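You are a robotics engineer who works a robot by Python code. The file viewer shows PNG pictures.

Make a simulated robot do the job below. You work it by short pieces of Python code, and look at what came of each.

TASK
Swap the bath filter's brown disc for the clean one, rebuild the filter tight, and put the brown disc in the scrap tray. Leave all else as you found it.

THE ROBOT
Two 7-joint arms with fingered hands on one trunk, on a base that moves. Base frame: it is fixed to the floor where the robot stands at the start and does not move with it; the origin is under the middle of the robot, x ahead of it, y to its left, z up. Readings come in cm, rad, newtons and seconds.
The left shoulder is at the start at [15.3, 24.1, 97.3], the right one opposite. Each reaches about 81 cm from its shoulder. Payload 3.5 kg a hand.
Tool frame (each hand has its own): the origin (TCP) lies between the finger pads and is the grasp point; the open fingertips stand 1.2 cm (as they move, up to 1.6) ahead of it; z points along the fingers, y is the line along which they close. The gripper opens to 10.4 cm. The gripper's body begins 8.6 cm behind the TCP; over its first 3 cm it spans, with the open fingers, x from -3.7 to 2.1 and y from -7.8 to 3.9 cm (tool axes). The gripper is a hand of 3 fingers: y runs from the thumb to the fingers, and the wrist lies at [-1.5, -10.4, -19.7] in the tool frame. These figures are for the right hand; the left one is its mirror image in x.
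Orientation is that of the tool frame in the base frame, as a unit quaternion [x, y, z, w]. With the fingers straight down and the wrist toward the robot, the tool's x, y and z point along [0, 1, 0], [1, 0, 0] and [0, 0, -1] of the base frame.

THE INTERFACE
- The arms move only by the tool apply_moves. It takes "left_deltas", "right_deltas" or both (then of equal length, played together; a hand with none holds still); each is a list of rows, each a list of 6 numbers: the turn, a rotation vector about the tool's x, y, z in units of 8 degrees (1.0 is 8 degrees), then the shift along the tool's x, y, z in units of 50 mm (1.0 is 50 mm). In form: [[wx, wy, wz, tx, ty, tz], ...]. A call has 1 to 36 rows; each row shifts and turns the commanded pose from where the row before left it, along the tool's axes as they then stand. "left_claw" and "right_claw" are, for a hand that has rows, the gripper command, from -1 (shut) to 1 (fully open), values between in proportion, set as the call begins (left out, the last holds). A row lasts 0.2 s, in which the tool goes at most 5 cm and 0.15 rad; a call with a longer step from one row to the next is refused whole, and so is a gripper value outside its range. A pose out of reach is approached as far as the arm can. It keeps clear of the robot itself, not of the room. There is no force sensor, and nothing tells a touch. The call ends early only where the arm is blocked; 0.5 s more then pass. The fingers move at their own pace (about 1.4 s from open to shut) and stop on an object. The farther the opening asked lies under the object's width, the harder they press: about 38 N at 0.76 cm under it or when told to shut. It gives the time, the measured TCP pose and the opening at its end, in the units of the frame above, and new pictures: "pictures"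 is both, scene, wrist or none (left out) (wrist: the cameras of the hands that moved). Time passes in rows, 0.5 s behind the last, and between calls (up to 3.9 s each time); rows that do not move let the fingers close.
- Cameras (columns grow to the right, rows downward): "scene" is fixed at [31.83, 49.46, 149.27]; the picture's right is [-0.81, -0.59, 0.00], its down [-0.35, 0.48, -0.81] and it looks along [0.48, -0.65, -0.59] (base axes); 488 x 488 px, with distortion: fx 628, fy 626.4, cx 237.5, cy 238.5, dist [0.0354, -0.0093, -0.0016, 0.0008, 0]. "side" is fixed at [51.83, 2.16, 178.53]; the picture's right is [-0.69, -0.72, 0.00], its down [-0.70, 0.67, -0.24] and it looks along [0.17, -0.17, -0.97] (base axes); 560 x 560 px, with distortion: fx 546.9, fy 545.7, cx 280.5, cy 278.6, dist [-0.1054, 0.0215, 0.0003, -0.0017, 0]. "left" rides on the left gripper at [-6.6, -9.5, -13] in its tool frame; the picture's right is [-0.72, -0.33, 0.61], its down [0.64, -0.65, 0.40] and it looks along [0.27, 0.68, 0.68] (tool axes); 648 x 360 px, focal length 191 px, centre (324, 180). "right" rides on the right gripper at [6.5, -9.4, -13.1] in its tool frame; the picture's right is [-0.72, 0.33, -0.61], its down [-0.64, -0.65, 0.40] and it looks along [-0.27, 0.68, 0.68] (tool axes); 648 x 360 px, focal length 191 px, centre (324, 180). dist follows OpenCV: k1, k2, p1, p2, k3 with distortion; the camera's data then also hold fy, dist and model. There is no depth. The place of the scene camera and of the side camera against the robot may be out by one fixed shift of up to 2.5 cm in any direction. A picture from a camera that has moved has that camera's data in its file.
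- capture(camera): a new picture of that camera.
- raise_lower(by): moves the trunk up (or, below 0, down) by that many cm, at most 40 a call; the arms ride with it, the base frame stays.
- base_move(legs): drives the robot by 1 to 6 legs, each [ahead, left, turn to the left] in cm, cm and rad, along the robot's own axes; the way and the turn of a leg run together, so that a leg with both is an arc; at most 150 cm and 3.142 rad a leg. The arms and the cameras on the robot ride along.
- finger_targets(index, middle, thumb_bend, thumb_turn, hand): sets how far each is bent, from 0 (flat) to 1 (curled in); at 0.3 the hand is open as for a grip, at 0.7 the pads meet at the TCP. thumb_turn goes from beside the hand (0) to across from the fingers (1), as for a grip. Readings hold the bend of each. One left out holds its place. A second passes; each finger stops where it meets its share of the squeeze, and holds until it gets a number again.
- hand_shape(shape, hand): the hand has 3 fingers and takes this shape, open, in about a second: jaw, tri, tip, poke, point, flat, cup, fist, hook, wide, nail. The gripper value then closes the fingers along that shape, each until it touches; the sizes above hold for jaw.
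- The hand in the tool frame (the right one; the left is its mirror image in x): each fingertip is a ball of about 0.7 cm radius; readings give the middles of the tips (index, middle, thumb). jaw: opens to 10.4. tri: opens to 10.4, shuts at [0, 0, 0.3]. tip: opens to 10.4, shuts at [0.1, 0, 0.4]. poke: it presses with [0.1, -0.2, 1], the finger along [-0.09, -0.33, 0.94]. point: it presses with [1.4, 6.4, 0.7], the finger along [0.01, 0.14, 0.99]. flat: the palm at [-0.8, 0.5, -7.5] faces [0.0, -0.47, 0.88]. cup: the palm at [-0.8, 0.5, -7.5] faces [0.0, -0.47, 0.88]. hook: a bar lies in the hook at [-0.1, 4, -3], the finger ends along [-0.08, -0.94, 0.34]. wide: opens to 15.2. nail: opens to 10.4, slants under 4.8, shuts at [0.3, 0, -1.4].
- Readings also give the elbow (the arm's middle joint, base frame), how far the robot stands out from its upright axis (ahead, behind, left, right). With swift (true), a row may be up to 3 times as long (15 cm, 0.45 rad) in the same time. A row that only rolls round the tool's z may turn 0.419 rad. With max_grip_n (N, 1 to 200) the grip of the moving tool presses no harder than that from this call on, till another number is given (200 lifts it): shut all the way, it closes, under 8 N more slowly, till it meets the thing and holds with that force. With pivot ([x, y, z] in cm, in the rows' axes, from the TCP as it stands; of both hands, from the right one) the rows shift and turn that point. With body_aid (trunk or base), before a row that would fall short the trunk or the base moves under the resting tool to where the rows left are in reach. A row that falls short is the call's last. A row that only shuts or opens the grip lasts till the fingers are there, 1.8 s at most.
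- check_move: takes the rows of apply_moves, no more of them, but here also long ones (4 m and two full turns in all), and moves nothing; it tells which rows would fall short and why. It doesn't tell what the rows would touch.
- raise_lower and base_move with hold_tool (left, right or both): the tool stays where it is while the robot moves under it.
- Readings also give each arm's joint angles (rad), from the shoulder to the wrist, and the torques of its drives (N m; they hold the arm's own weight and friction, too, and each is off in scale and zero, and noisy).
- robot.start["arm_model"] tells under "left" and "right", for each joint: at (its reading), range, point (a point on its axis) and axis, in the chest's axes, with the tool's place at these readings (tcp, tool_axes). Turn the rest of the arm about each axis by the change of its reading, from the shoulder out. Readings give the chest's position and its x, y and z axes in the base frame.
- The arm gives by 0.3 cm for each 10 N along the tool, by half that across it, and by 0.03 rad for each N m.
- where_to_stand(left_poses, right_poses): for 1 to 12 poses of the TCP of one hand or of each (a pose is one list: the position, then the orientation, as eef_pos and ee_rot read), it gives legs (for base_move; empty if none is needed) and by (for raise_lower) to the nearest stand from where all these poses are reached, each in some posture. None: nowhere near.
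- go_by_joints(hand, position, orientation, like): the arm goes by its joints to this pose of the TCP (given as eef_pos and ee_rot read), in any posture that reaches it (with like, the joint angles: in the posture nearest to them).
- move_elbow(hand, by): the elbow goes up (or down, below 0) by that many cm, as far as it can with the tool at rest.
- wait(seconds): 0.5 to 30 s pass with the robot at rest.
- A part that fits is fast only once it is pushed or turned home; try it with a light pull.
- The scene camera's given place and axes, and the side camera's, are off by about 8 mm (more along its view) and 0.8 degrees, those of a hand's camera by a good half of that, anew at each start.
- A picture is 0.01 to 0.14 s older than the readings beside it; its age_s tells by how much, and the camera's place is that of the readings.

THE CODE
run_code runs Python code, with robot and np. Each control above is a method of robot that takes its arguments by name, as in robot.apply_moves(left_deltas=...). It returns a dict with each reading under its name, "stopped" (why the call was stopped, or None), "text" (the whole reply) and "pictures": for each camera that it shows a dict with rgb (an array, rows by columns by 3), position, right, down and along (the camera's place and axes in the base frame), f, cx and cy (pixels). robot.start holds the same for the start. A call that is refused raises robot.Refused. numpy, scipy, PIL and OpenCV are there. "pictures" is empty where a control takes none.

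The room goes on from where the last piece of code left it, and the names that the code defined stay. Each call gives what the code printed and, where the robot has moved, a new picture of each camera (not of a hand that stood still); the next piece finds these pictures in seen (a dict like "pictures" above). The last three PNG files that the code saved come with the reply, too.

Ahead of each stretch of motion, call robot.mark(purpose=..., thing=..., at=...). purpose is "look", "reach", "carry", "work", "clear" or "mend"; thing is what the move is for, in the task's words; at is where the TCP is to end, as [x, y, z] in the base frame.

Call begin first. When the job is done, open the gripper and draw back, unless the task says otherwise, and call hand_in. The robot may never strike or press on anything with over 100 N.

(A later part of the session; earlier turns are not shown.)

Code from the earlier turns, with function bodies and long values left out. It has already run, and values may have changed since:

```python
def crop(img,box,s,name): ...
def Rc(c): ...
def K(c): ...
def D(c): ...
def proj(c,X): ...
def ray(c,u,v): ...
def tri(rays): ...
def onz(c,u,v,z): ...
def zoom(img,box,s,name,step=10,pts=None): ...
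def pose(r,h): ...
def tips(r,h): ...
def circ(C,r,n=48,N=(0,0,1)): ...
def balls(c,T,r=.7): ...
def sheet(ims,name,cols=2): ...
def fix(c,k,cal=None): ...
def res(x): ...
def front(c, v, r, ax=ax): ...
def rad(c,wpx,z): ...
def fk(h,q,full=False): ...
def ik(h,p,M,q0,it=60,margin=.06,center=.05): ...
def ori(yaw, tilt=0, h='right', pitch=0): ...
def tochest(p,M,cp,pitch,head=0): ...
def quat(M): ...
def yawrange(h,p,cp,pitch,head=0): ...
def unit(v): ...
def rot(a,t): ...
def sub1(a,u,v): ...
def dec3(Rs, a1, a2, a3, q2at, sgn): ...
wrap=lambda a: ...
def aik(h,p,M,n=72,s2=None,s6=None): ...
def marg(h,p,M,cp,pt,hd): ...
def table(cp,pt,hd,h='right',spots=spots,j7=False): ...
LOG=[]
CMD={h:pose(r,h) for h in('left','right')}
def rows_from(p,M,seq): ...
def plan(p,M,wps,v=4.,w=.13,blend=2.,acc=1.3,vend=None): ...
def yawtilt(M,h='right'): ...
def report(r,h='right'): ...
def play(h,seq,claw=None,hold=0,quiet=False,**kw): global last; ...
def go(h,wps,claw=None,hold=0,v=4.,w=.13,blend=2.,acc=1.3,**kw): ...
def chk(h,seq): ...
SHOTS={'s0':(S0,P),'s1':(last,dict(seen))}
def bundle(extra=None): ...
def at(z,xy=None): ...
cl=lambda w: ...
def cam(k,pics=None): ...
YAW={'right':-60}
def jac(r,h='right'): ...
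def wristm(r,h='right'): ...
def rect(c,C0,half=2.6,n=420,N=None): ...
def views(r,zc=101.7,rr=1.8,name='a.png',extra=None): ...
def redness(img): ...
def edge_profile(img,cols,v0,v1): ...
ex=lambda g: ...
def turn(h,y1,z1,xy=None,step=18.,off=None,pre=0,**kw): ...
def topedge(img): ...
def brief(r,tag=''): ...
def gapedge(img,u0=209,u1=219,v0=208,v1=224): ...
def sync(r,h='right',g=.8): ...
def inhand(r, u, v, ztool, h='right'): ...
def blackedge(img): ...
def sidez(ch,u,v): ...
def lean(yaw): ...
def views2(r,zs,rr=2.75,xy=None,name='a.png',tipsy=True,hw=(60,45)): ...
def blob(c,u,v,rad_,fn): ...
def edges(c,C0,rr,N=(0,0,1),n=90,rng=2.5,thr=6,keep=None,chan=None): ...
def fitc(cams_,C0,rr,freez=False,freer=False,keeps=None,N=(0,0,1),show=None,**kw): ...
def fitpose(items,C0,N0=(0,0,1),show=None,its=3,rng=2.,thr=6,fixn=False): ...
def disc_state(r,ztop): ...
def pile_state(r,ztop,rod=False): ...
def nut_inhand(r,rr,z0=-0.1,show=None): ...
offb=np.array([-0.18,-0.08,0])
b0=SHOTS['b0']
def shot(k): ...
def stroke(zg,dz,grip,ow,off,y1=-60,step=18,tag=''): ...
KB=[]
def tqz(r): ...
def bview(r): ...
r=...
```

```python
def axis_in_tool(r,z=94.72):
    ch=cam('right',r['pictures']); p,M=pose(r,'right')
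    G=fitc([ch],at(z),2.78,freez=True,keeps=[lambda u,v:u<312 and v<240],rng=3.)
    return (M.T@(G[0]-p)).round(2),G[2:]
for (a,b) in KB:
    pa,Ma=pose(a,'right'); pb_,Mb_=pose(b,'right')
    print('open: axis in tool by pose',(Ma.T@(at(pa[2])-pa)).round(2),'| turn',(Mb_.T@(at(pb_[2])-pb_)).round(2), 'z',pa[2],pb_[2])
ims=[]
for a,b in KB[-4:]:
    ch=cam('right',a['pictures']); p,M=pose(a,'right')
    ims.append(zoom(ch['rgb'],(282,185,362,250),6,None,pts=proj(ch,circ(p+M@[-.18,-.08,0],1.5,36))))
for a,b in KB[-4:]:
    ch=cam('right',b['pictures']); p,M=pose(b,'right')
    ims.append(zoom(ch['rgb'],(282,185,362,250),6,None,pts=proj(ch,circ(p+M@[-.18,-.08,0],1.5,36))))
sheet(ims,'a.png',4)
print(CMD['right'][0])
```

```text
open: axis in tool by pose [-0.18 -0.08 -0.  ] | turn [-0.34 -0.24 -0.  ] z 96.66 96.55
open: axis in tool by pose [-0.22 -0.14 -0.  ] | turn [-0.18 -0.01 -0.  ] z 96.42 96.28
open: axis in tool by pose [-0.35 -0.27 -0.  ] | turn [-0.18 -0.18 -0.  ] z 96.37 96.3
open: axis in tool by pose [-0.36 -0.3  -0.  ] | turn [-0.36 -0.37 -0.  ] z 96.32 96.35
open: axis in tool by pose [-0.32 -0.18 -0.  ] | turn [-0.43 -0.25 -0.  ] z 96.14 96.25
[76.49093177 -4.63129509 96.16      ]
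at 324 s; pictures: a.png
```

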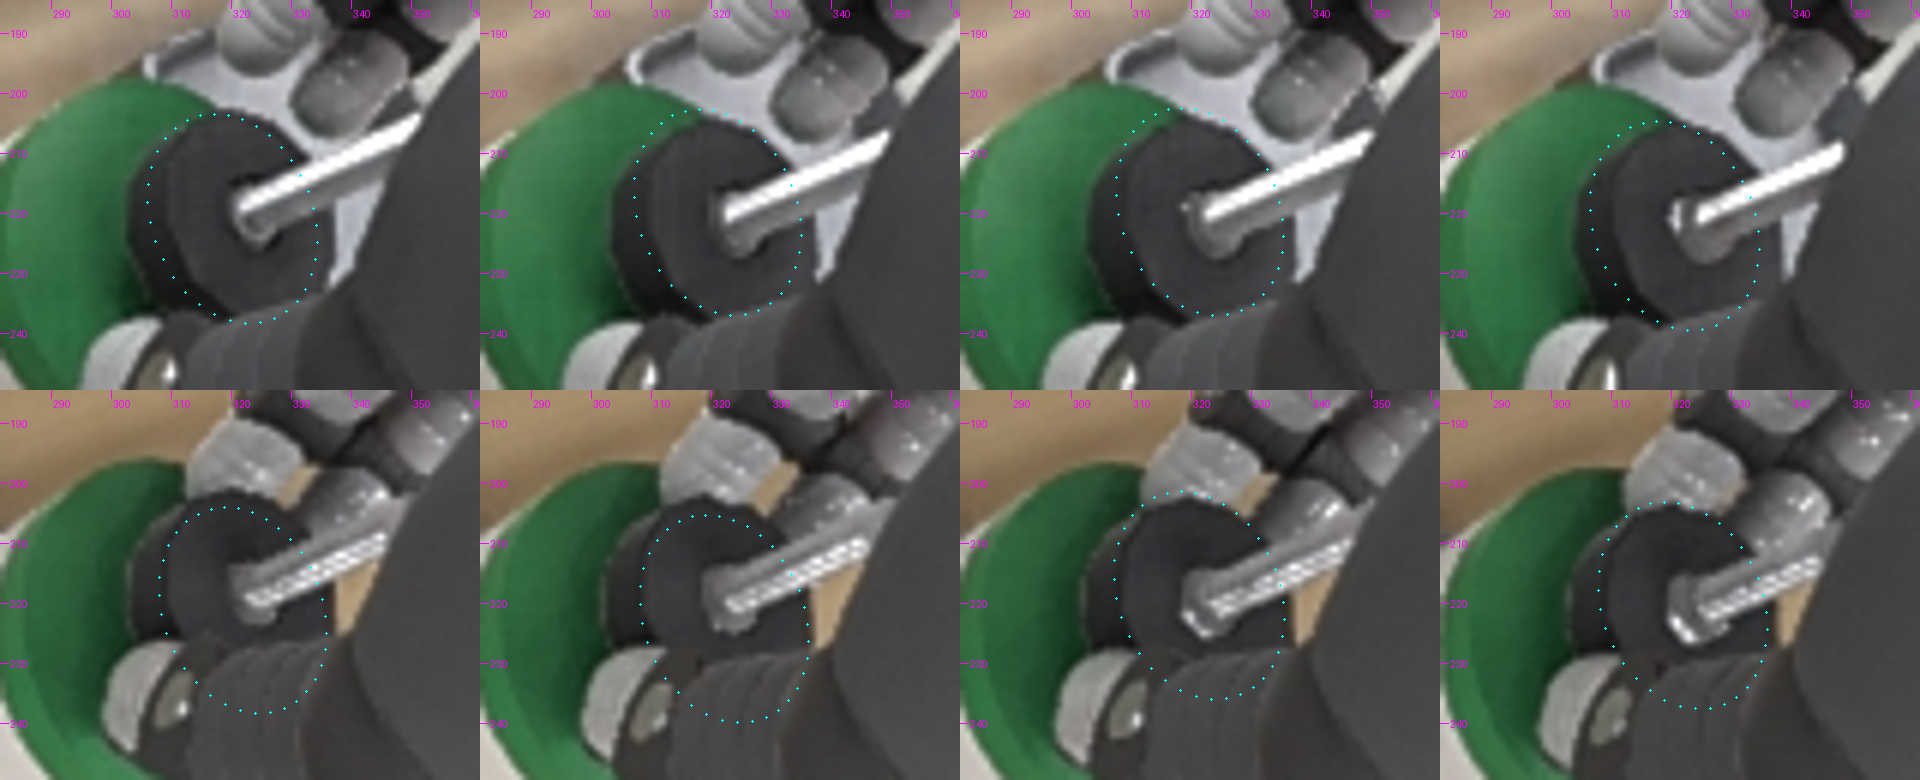

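```python
# steady camera-in-tool model from all logged pictures
acc=[]
for h,c,rr in LOG:
    if h=='right' and 'right' in rr['pictures']:
        try:
            ch=cam('right',rr['pictures']); p,M=pose(rr,'right')
            acc.append(np.r_[M.T@(np.array(ch['position'])-p),M.T@np.array(ch['right']),M.T@np.array(ch['down']),M.T@np.array(ch['along'])])
        except Exception as e: print(e); break
acc=np.array(acc); print(len(acc),acc.mean(0).round(3),acc.std(0).round(3)); CT=acc.mean(0)
def toolcam(r):
    c=dict(cam('right',r['pictures'])); c['position']=CT[:3]; c['right']=unit(CT[3:6]); c['down']=unit(CT[6:9]); c['along']=unit(CT[9:12]); return c
p0,M_=CMD['right']; CMD['right']=(p0+M_@[.2,.2,0],M_)
ra,r=stroke(96.2,0.1,14,4.5,offb); KB.append((ra,r))
brief(r,'turn'); print('   edge',blackedge(r['pictures']['scene']['rgb']),'tqz',tqz(r))
bview(r)
ims=[]
for x in (ra,r):
    c=toolcam(x); ims.append(zoom(c['rgb'],(282,185,362,250),9,None,pts=proj(c,circ([-.18,-.08,-.05],1.5,36))))
sheet(ims,'b.png',2)
```

```text
98 [  6.201  -9.038 -12.588  -0.724   0.324  -0.609  -0.637  -0.652   0.411
  -0.263   0.686   0.678] [0.105 0.105 0.081 0.001 0.001 0.001 0.001 0.001 0.001 0.001 0.001 0.001]
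turn t 332.6 z 96.14 err [0.41 0.   0.04] yaw -60.2 w 2.22 m [ 1.08 -3.5   1.85] tq1 9.35 [[0.72, 1.35, 0.41], [-1.05, 1.78, 0.51], [0.79, -1.72, 0.06]]
   edge 268.67 tqz -0.01
blackedge 268.67 tight ref 268.91
at 333 s; pictures: scene, side, a.png, b.png
```

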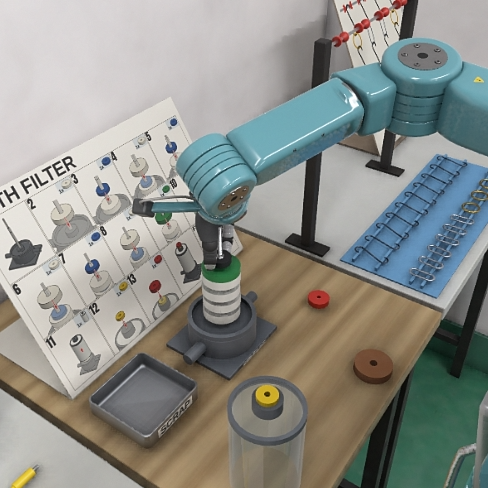

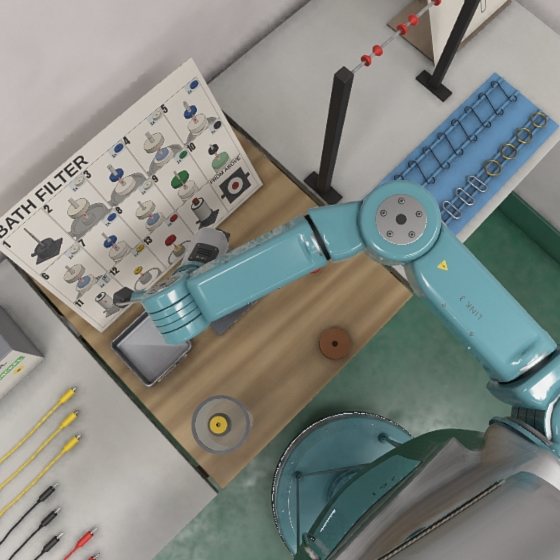

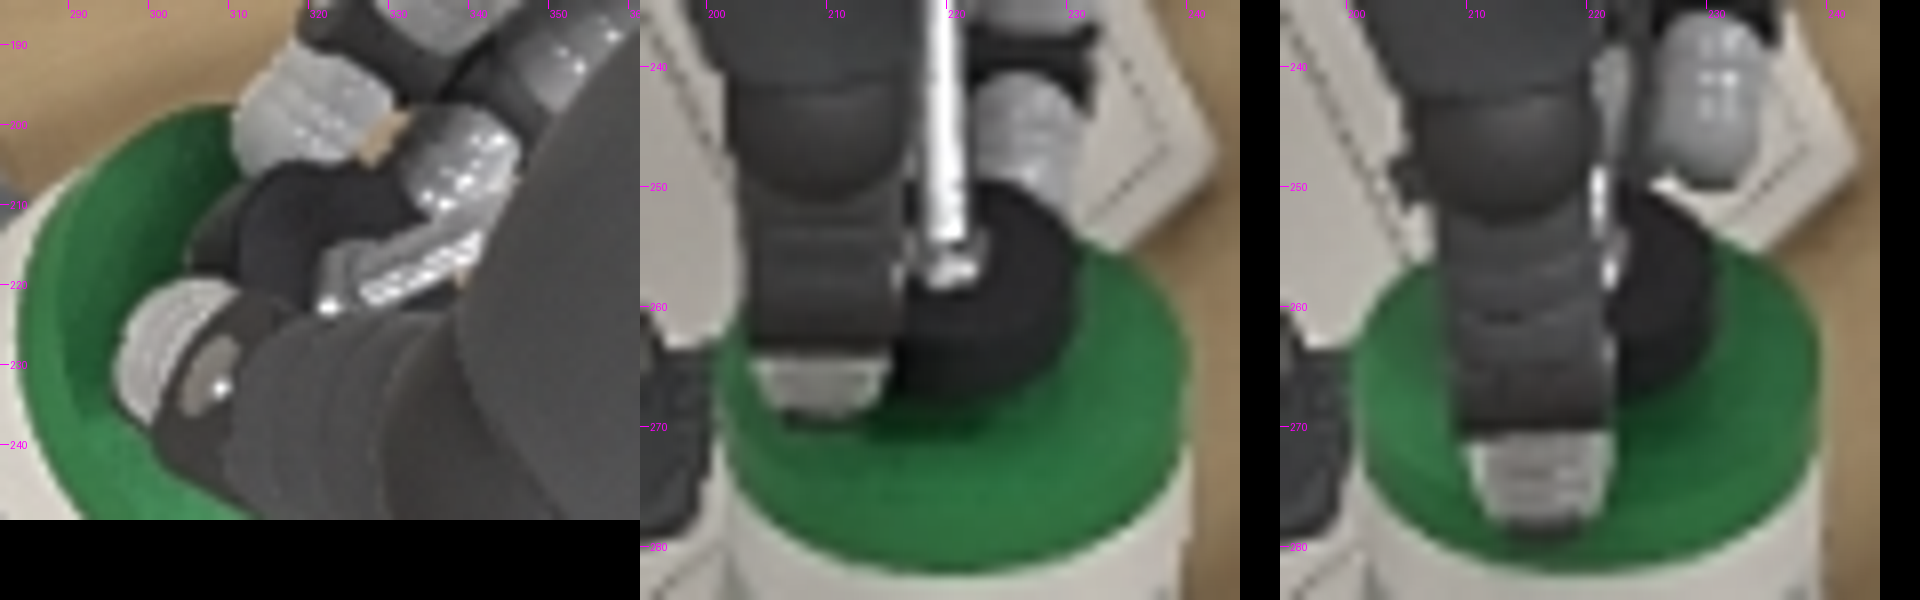

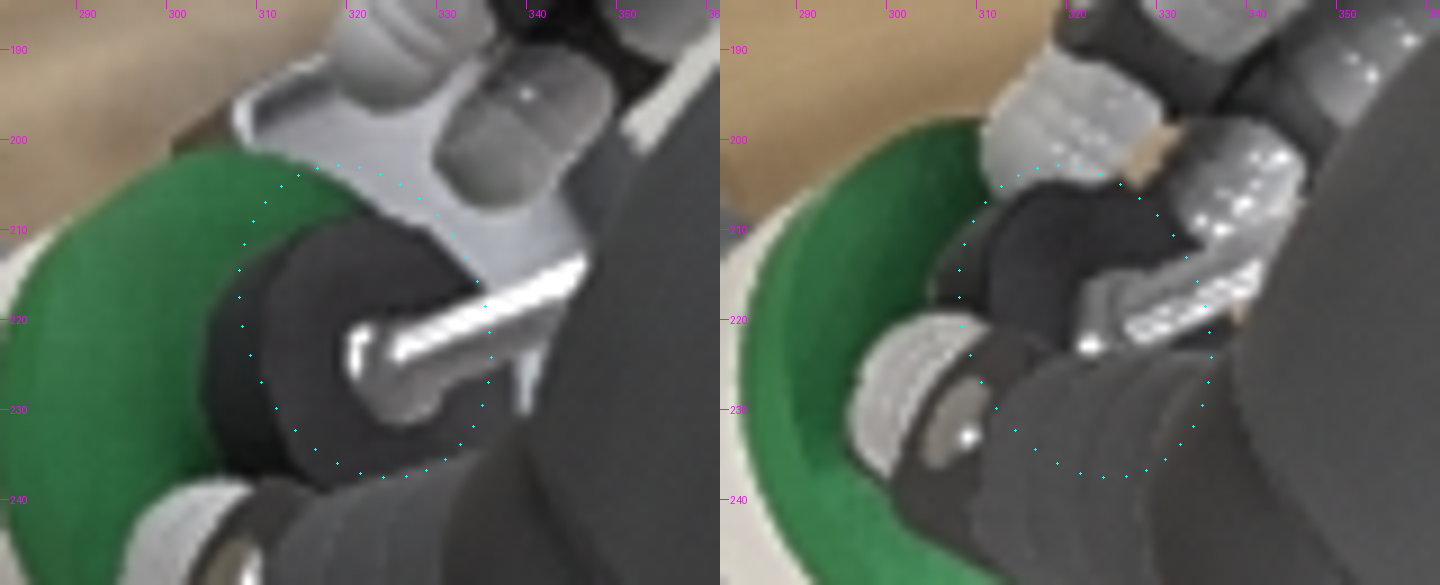

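```python
def nut_tool(x,zn,rr=1.5,show=None,g=None):
    c=toolcam(x); zt=pose(x,'right')[0][2]-zn
    best=None
    for x0 in ([-.2,-.1],[-.45,-.3],[-.65,-.45],[0.1,0.1],[-.4,0.1],[0,-.4]):
        try:
            G=fitc([c],[x0[0],x0[1],zt],rr,keeps=[g or (lambda u,v:v<232 and not(u>326 and v>205 and v<226))],rng=2.,thr=4)
            if best is None or G[2]>best[2]: best=G
        except Exception as e: pass
    if show is not None: fitc([c],best[0],rr,keeps=[g or (lambda u,v:v<232 and not(u>326 and v>205 and v<226))],rng=1.5,thr=4,show=show)
    return best
def green_tool(x,show=None):
    c=toolcam(x); zt=pose(x,'right')[0][2]-94.72
    best=None
    for x0 in ([-.2,-.1],[-.5,-.4],[0.1,0.1]):
        G=fitc([c],[x0[0],x0[1],zt],2.78,freez=False,keeps=[lambda u,v:(u<318 and v<208) or (u<290)],rng=3.)
        if best is None or G[2]>best[2]: best=G
    if show is not None: fitc([c],best[0],2.78,keeps=[lambda u,v:(u<318 and v<208) or (u<290)],rng=1.5,show=show)
    return best
ims=[]
for k,(a,b) in enumerate(KB):
    pa,Ma=pose(a,'right'); zn=96.2+.075*(len(KB)-k)
    print(k,'pose',(Ma.T@(at(pa[2])-pa)).round(2),pa,'nut',nut_tool(a,zn,show=ims if k>=3 else None),'green',green_tool(a,show=ims if k>=3 else None))
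sheet(ims,'a.png',3)
report(r)
```

```text
0 pose [-0.18 -0.08 -0.  ] [76.1  -4.67 96.66] nut (array([-0.324,  0.02 ,  0.01 ]), 1.5, 30, 42) green (array([-0.247, -0.164,  1.94 ]), 2.78, 21, 32)
1 pose [-0.22 -0.14 -0.  ] [76.04 -4.64 96.42] nut (array([-0.218, -0.073, -0.155]), 1.5, 32, 42) green (array([-0.175, -0.244,  1.7  ]), 2.78, 23, 32)
2 pose [-0.35 -0.27 -0.  ] [75.86 -4.59 96.37] nut (array([-0.34, -0.15, -0.13]), 1.5, 27, 38) green (array([-0.276, -0.311,  1.65 ]), 2.78, 20, 28)
3 pose [-0.36 -0.3  -0.  ] [75.83 -4.57 96.32] nut (array([-0.313, -0.138, -0.105]), 1.5, 32, 40) green (array([-0.242, -0.324,  1.6  ]), 2.78, 19, 28)
4 pose [-0.32 -0.18 -0.  ] [75.93 -4.65 96.14] nut (array([-0.394, -0.207, -0.21 ]), 1.5, 32, 39) green (array([-0.338, -0.39 ,  1.42 ]), 2.78, 15, 24)
5 pose [-0.56 -0.46 -0.  ] [75.58 -4.53 96.17] nut (array([-0.578, -0.39 , -0.105]), 1.5, 19, 30) green (array([-0.469, -0.6  ,  1.45 ]), 2.78, 12, 18)
t 332.6 stop None pos [76.9  -4.63 96.14] ytp (np.float64(-60.2), np.float64(1.06), np.float64(0.04)) err [0.41 0.   0.04] [ 0.49 -0.94 -0.2 ] w 2.22
  tips [[0.72, 1.35, 0.41], [-1.05, 1.78, 0.51], [0.79, -1.72, 0.06]] bend [0.64, 0.61, 0.59, 0.98]
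  q [1.85, 0.15, -1.759, 1.428, 1.22, -1.841, 2.285] tq [9.35, -2.22, 4.82, 4.09, 3.42, -2.24, -0.63] el [58.76, -21.67, 119.68] chest [26.7, 3.92, 117.09]
at 333 s; pictures: a.png
```

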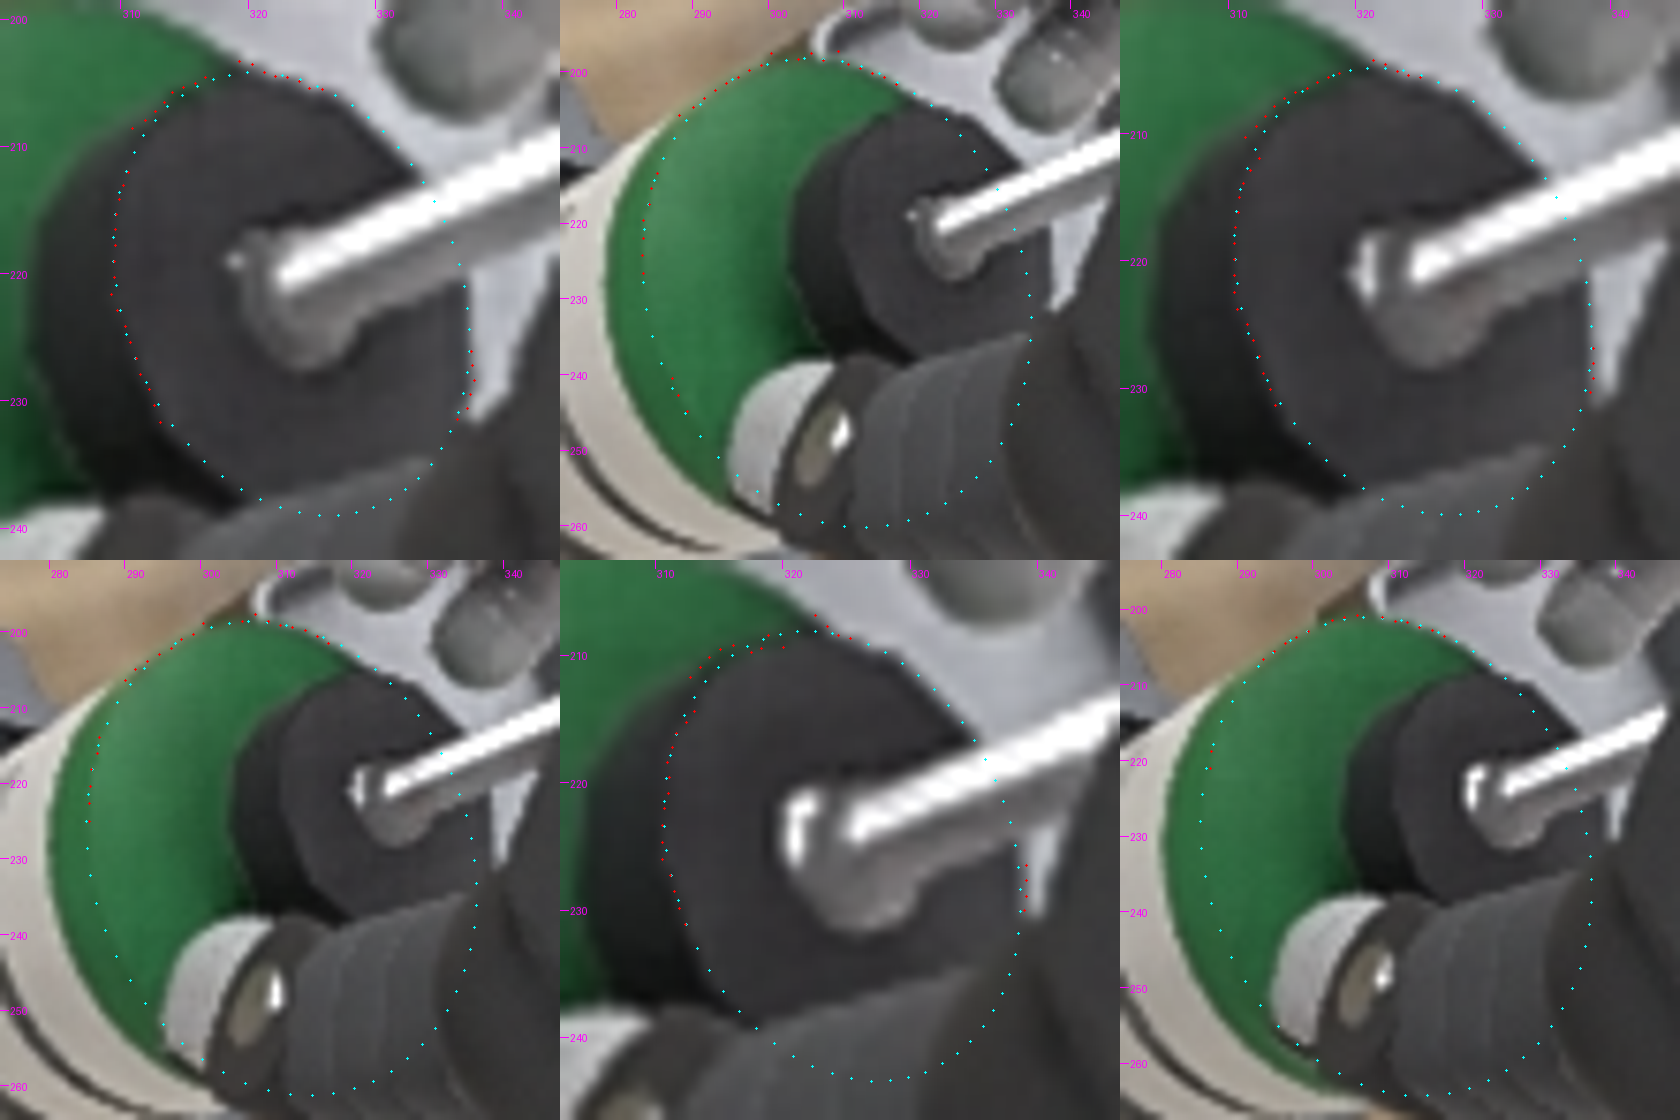

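```python
def turn2(y1,z0,z1,off,d=(0,0,0),step=18.,pre=3,hold=0,**kw):
    p0,M_=CMD['right']; CMD['right']=(p0+np.array(d,float),M_); y0=YAW['right']
    n=max(int(np.ceil(abs(y1-y0)/step))+1,2); wts=np.ones(n); wts[0]=wts[-1]=.5; u=np.cumsum(wts)/wts.sum()
    M=ori(y0); seq=[(at(z0)-M@off,M)]*pre
    for t in u:
        M=ori(y0+(y1-y0)*t); seq.append((at(z0+(z1-z0)*t)-M@off,M))
    r=play('right',seq,hold=hold,quiet=True,pictures='both',**kw); YAW['right']=y1 if not r['stopped'] else yawtilt(CMD['right'][1])[0]; return r
offb=np.array([-.18,-.05,0])
ra=turn2(120,96.12,96.15,offb,d=(-.5,.13,0),step=21,pre=2,claw=cl(4.5))
brief(ra); ims=[]
pa,Ma=pose(ra,'right')
print('pose',(Ma.T@(at(pa[2])-pa)).round(2),pa,'nut',nut_tool(ra,96.22,show=ims),'green',green_tool(ra,show=ims))
sheet(ims,'a.png',2)
```

```text
t 335.4 z 96.06 err [-0.11 -0.03 -0.09] yaw 119.91 w 4.53 m [-0.47  0.14  0.05] tq1 16.18 [[0.61, 3.01, 0.38], [-1.15, 2.9, 0.41], [0.0, -3.03, 0.31]]
pose [-0.29 -0.08  0.  ] [76.   -4.73 96.06] nut (array([-0.241, -0.115, -0.16 ]), 1.5, 27, 41) green (array([-0.166, -0.271,  1.34 ]), 2.78, 19, 25)
at 335 s; pictures: scene, right, side, a.png
```

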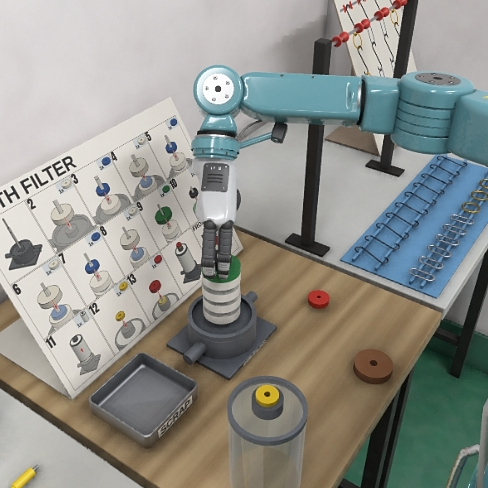

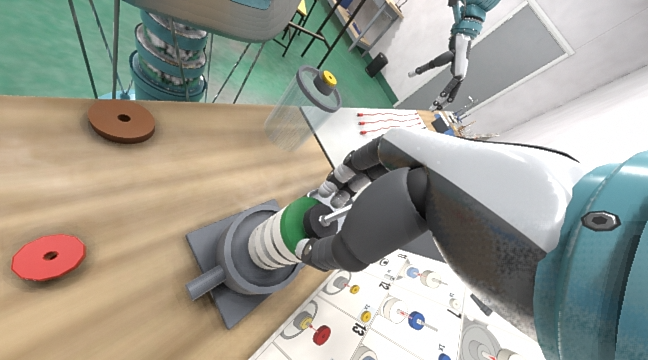

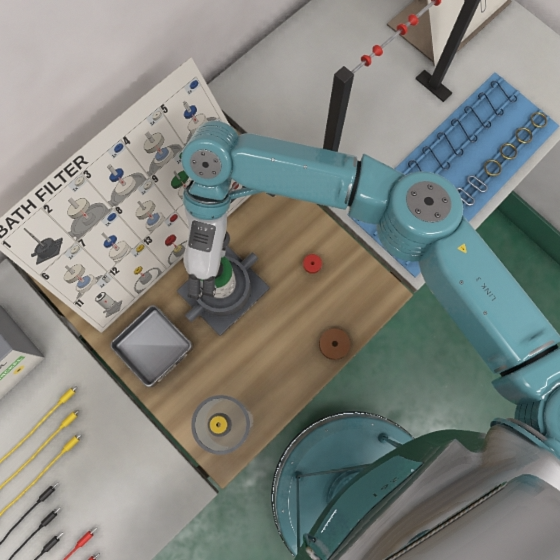

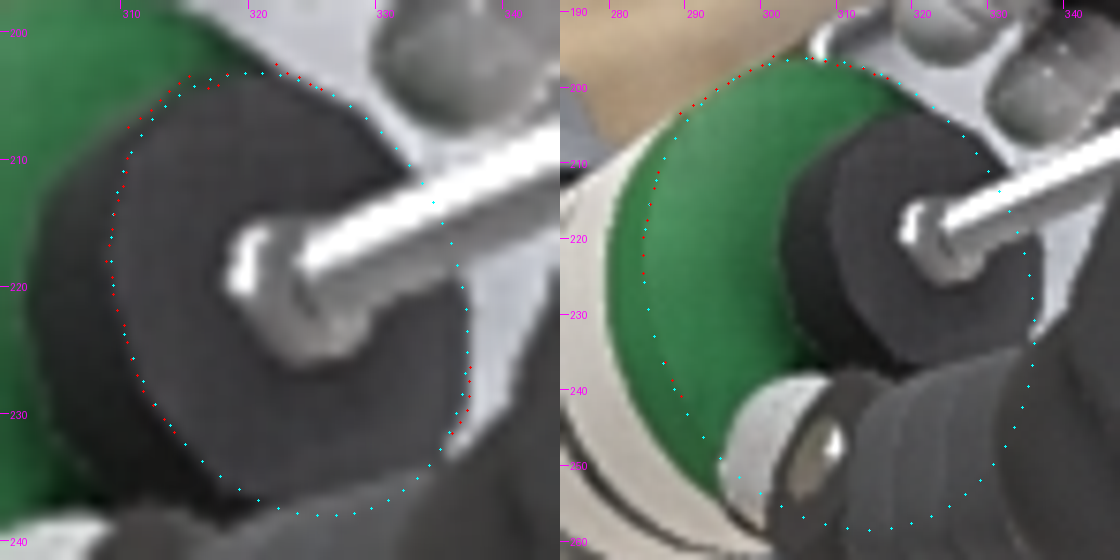

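```python
def hv(x,s=8,box=(290,188,354,248)):
    c=toolcam(x); return zoom(c['rgb'],box,s,None)
ims=[hv(ra,7)]; TB=[]
r=turn2(75,96.15,96.12,offb,d=(-.08,.02,0),step=12,pre=3,claw=-1,max_grip_n=30); TB.append(r)
brief(r); print('tqz',tqz(r)); ims.append(hv(r,7))
sheet(ims,'a.png',2)
```

```text
t 338.1 z 95.94 err [-0.   -0.01 -0.18] yaw 74.71 w 1.98 m [-0.36 -0.26  0.31] tq1 15.38 [[0.48, 1.72, 0.39], [-1.29, 1.68, 0.46], [0.01, -2.04, 0.35]]
tqz 0.17
at 338 s; pictures: scene, right, side, a.png
```

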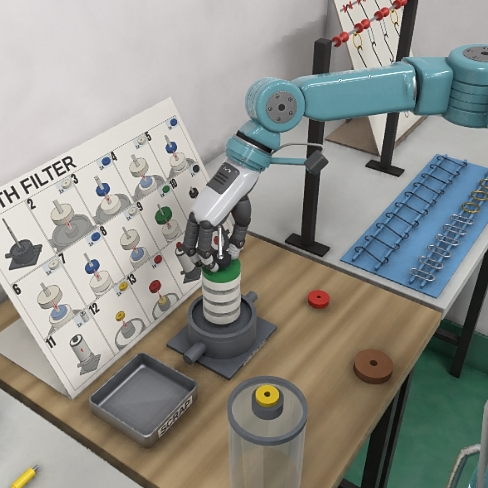

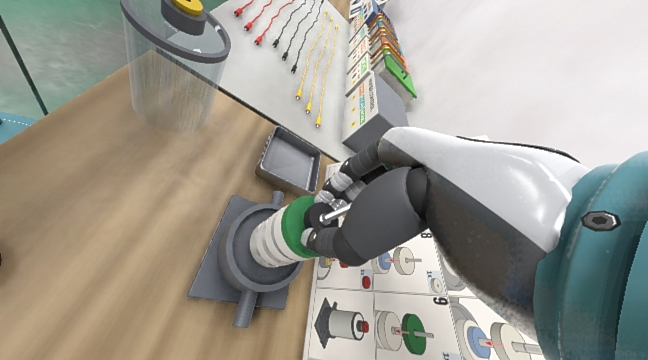

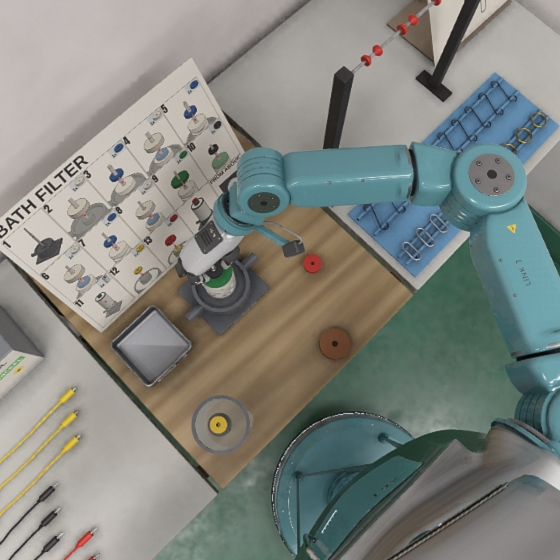

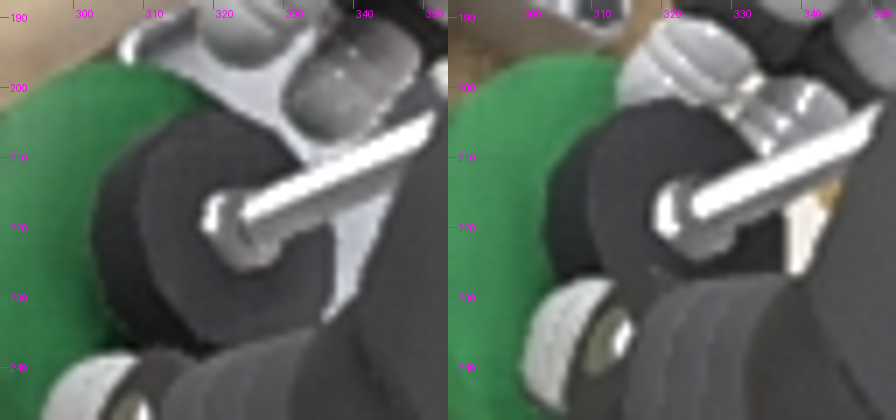

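```python
for y1 in (30,-15,-60):
    z0=CMD['right'][0][2]
    r=turn2(y1,z0,z0-.01,offb,step=12,pre=0); TB.append(r)
    brief(r); print('tqz',tqz(r)); ims.append(hv(r,7))
    if tqz(r)>.33 or r['stopped']: break
sheet(ims,'a.png',3)
```

```text
t 339.5 z 96.03 err [-0.03  0.03 -0.08] yaw 29.84 w 1.94 m [-0.94  0.01  0.1 ] tq1 14.16 [[0.68, 1.64, 0.41], [-1.29, 1.68, 0.46], [-0.01, -2.03, 0.38]]
tqz 0.1
 t 341.3 z 95.98 err [ 0.21 -0.05 -0.12] yaw -14.95 w 1.93 m [-0.65  0.21 -0.04] tq1 14.71 [[0.65, 1.66, 0.42], [-1.29, 1.68, 0.46], [-0.01, -2.03, 0.38]]
tqz 0.08
 t 342.7 z 96.1 err [ 0.15 -0.07  0.01] yaw -60.09 w 1.92 m [-0.43  0.21  0.06] tq1 15.38 [[0.65, 1.66, 0.42], [-1.29, 1.68, 0.46], [0.11, -1.94, 0.31]]
tqz 0.17
at 343 s; pictures: scene, right, side, a.png
```

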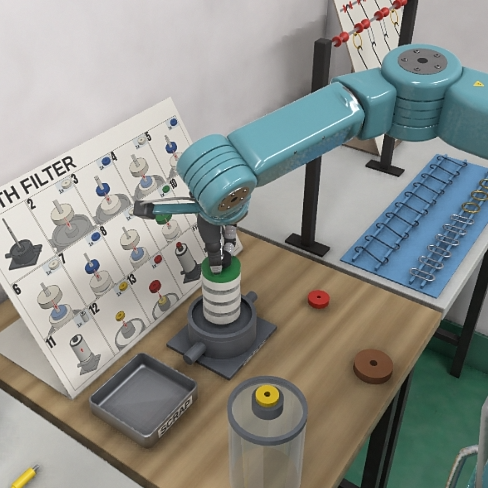

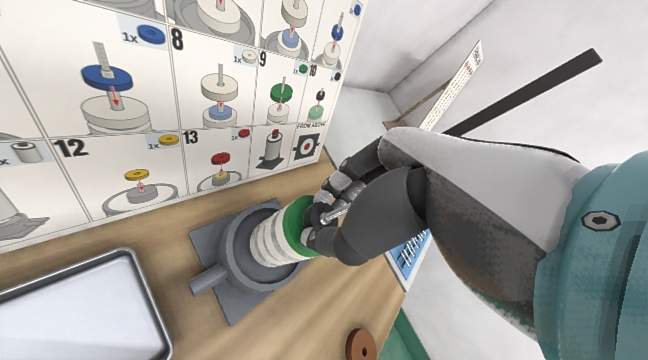

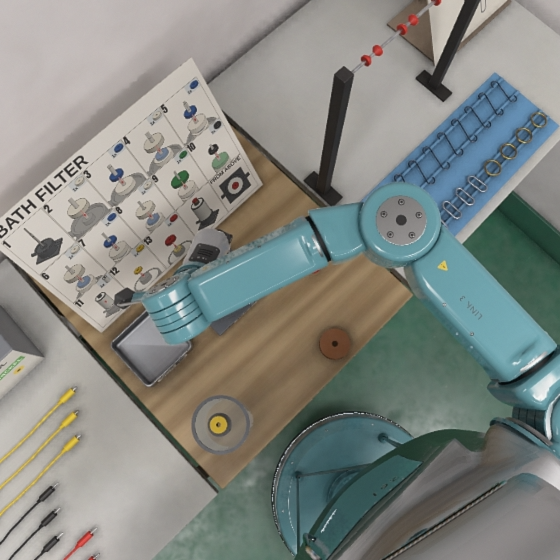

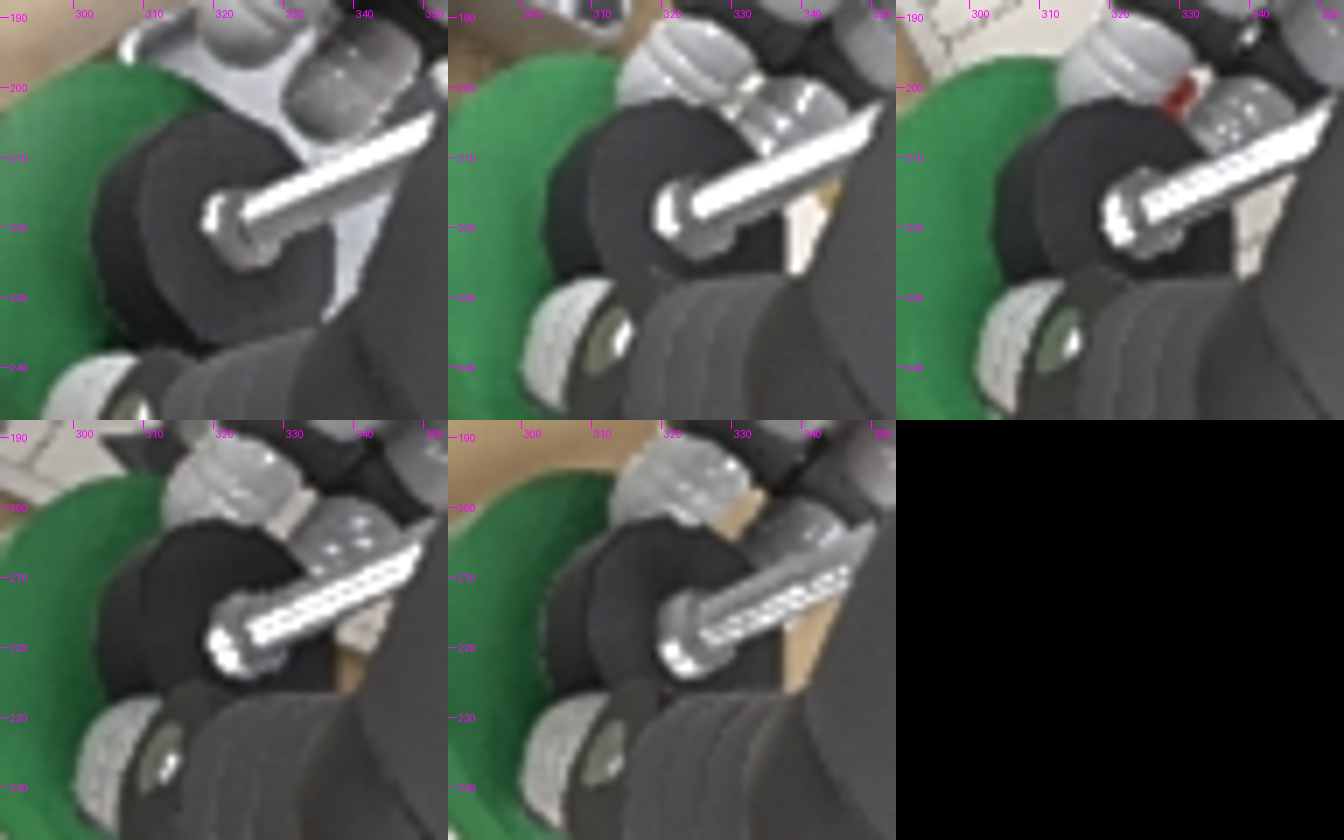

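```python
bview(r)
ra=turn2(120,96.1,96.12,offb,step=21,pre=2,claw=cl(4.5))
brief(ra); ims=[]
pa,Ma=pose(ra,'right')
NT=nut_tool(ra,96.17,show=ims)
print('pose',(Ma.T@(at(pa[2])-pa)).round(2),pa,'nut',NT,'green',green_tool(ra,show=ims))
sheet(ims,'b.png',2)
```

```text
blackedge 269.08 tight ref 268.91
 t 347.5 z 96.01 err [ 0.12  0.1  -0.11] yaw 119.91 w 4.68 m [-0.48  0.04  0.04] tq1 15.43 [[0.56, 3.04, 0.4], [-1.15, 2.95, 0.46], [0.0, -3.15, 0.32]]
pose [-0.03 -0.08 -0.  ] [76.23 -4.6  96.01] nut (array([-0.073,  0.006, -0.16 ]), 1.5, 34, 48) green (array([-0.028, -0.114,  1.29 ]), 2.78, 22, 29)
at 347 s; pictures: scene, right, side, a.png, b.png
```

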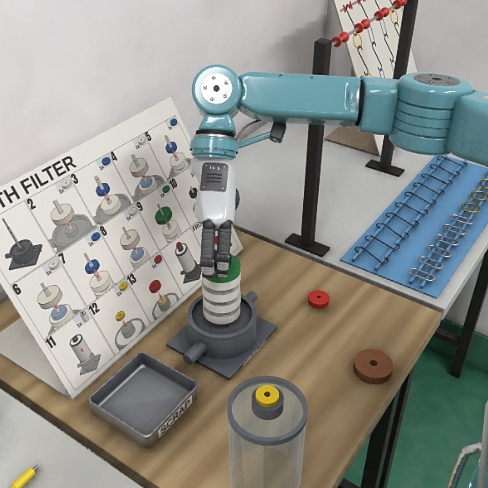

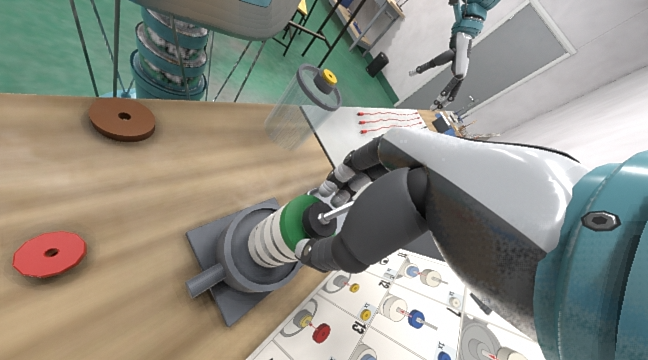

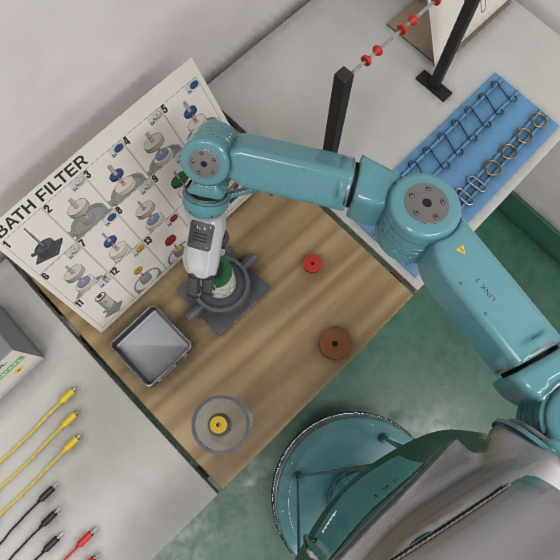

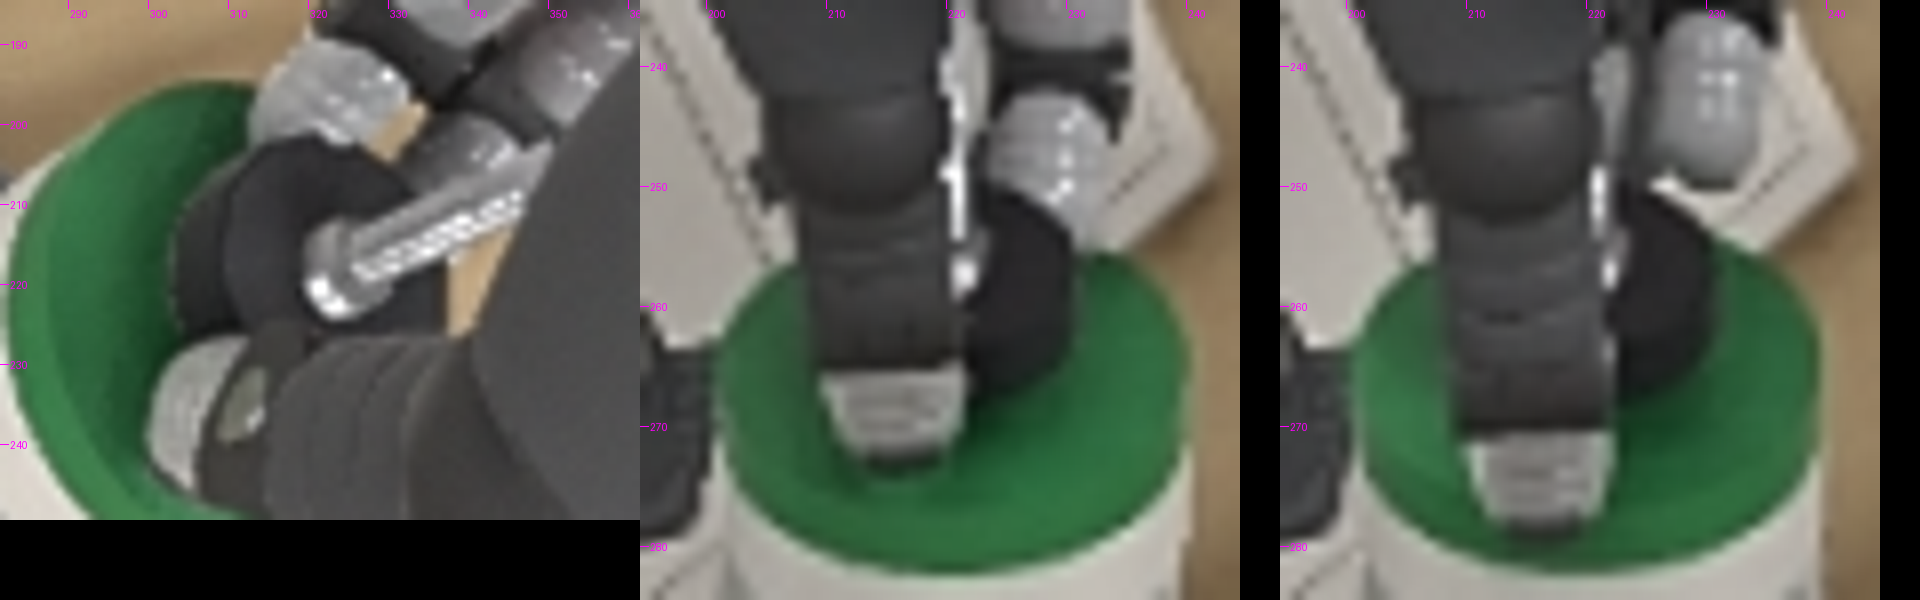

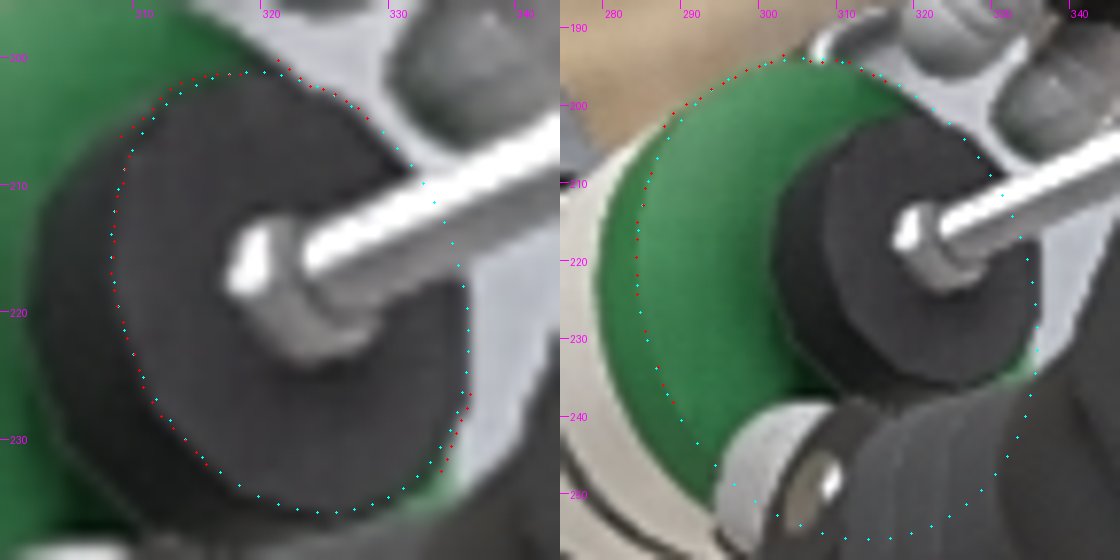

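```python
ims=[hv(ra,7)]; TB=[]
r=turn2(85,96.1,96.09,offb,d=(.1,.03,-.06),step=10,pre=3,claw=-1,max_grip_n=30); TB.append(r)
brief(r); print('tqz',tqz(r)); ims.append(hv(r,7))
for y1 in (50,15,-20,-55):
    if tqz(r)>.33 or r['stopped']: break
    z0=CMD['right'][0][2]
    r=turn2(y1,z0,z0-.01,offb,step=10,pre=0); TB.append(r)
    brief(r); print('tqz',tqz(r)); ims.append(hv(r,7))
sheet(ims,'a.png',3)
```

```text
t 349.5 z 96.03 err [-0.   -0.16 -0.06] yaw 84.96 w 2.47 m [-0.9  -0.09  0.11] tq1 14.98 [[0.67, 1.7, 0.31], [-1.06, 1.89, 0.42], [0.01, -2.06, 0.13]]
tqz 0.06
 t 351.1 z 95.99 err [-0.08  0.14 -0.09] yaw 49.87 w 2.13 m [-0.65 -0.58  0.47] tq1 13.75 [[0.46, 1.74, 0.3], [-1.2, 1.73, 0.36], [0.0, -2.0, 0.29]]
tqz 0.17
 t 352.4 z 96.01 err [ 0.05  0.27 -0.06] yaw 14.95 w 2.16 m [-0.61 -0.96  0.63] tq1 13.88 [[0.46, 1.74, 0.3], [-1.2, 1.73, 0.36], [0.0, -2.0, 0.29]]
tqz 0.12
 t 353.7 z 95.92 err [ 0.24  0.45 -0.14] yaw -19.79 w 2.1 m [-0.8  -1.38  0.95] tq1 13.79 [[0.62, 1.56, 0.28], [-1.16, 1.87, 0.34], [-0.43, -2.05, 0.24]]
tqz 0.22
 t 355.2 z 96.0 err [ 0.95  0.04 -0.05] yaw -55.09 w 1.73 m [ 0.07 -4.26  2.42] tq1 11.64 [[0.67, 0.69, 0.11], [-0.98, 1.6, 0.27], [1.1, 0.29, -0.45]]
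tqz 0.16
at 355 s; pictures: scene, right, side, a.png
```

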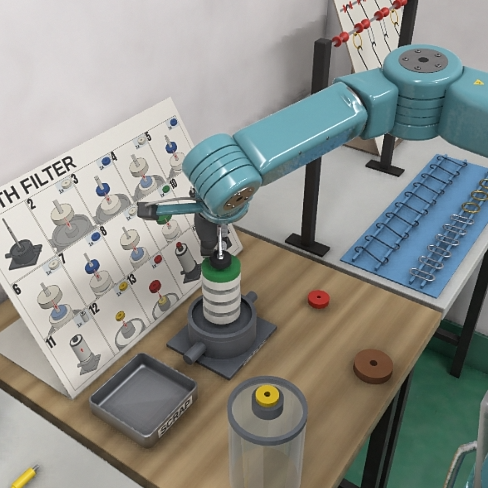

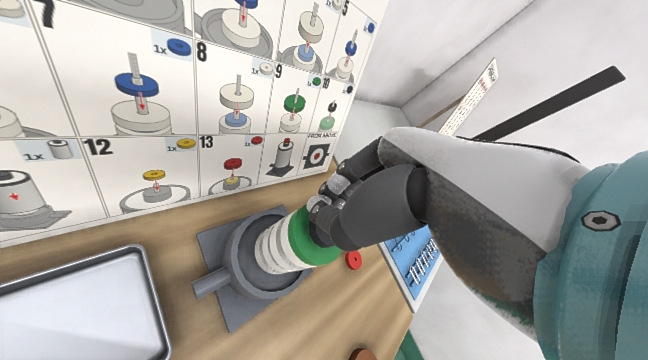

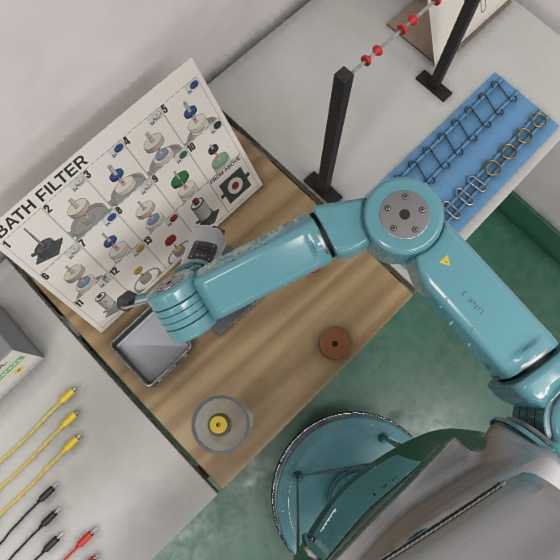

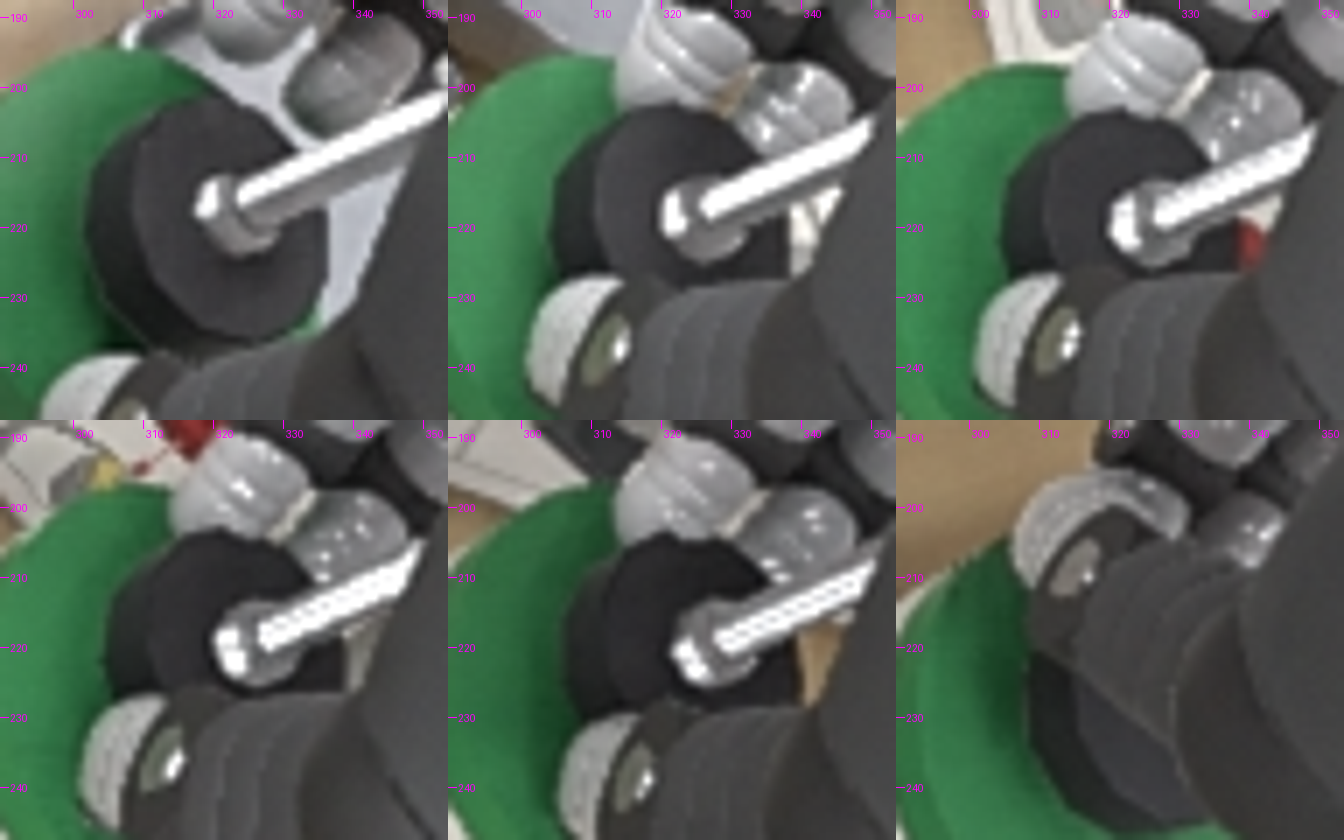

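```python
robot.mark(purpose='mend',thing='regrip the black nut after the thumb slipped',at=[76.2,-4.6,96.1])
p0,M_=CMD['right']; pm,_=pose(r,'right'); pm[2]=p0[2]
seq=[(pm+M_@[.3,.05,0],M_),(pm+M_@[.9,.1,0],M_),(pm+M_@[1.0,.1,0],M_),(pm+M_@[1.0,.1,0],M_)]
c0=seq[-1][0]+M_@offb; y0=YAW['right']; wts=np.array([.5,1,1,1,1,1,.5]); u=np.cumsum(wts)/wts.sum()
for t in u:
    M=ori(y0+(70-y0)*t); tt=min(1,t*1.6); seq.append((c0+(at(96.1)-c0)*tt-M@offb,M))
ra=play('right',seq,claw=cl(5.2),pictures='both'); YAW['right']=70
brief(ra); ims=[]
pa,Ma=pose(ra,'right')
NT=nut_tool(ra,96.15,show=ims)
print('pose',(Ma.T@(at(pa[2])-pa)).round(2),pa,'nut',NT,'green',green_tool(ra,show=ims))
sheet(ims,'b.png',2)
```

```text
Traceback (most recent call last):
  File "code101", line 7, in <module>
    ra=play('right',seq,claw=cl(5.2),pictures='both'); YAW['right']=70
  File "code13", line 45, in play
    r=robot.apply_moves(**a,**kw); last=r
Refused: row 5 steps farther than a row can; nothing moved
at 355 s; pictures: scene, side
```

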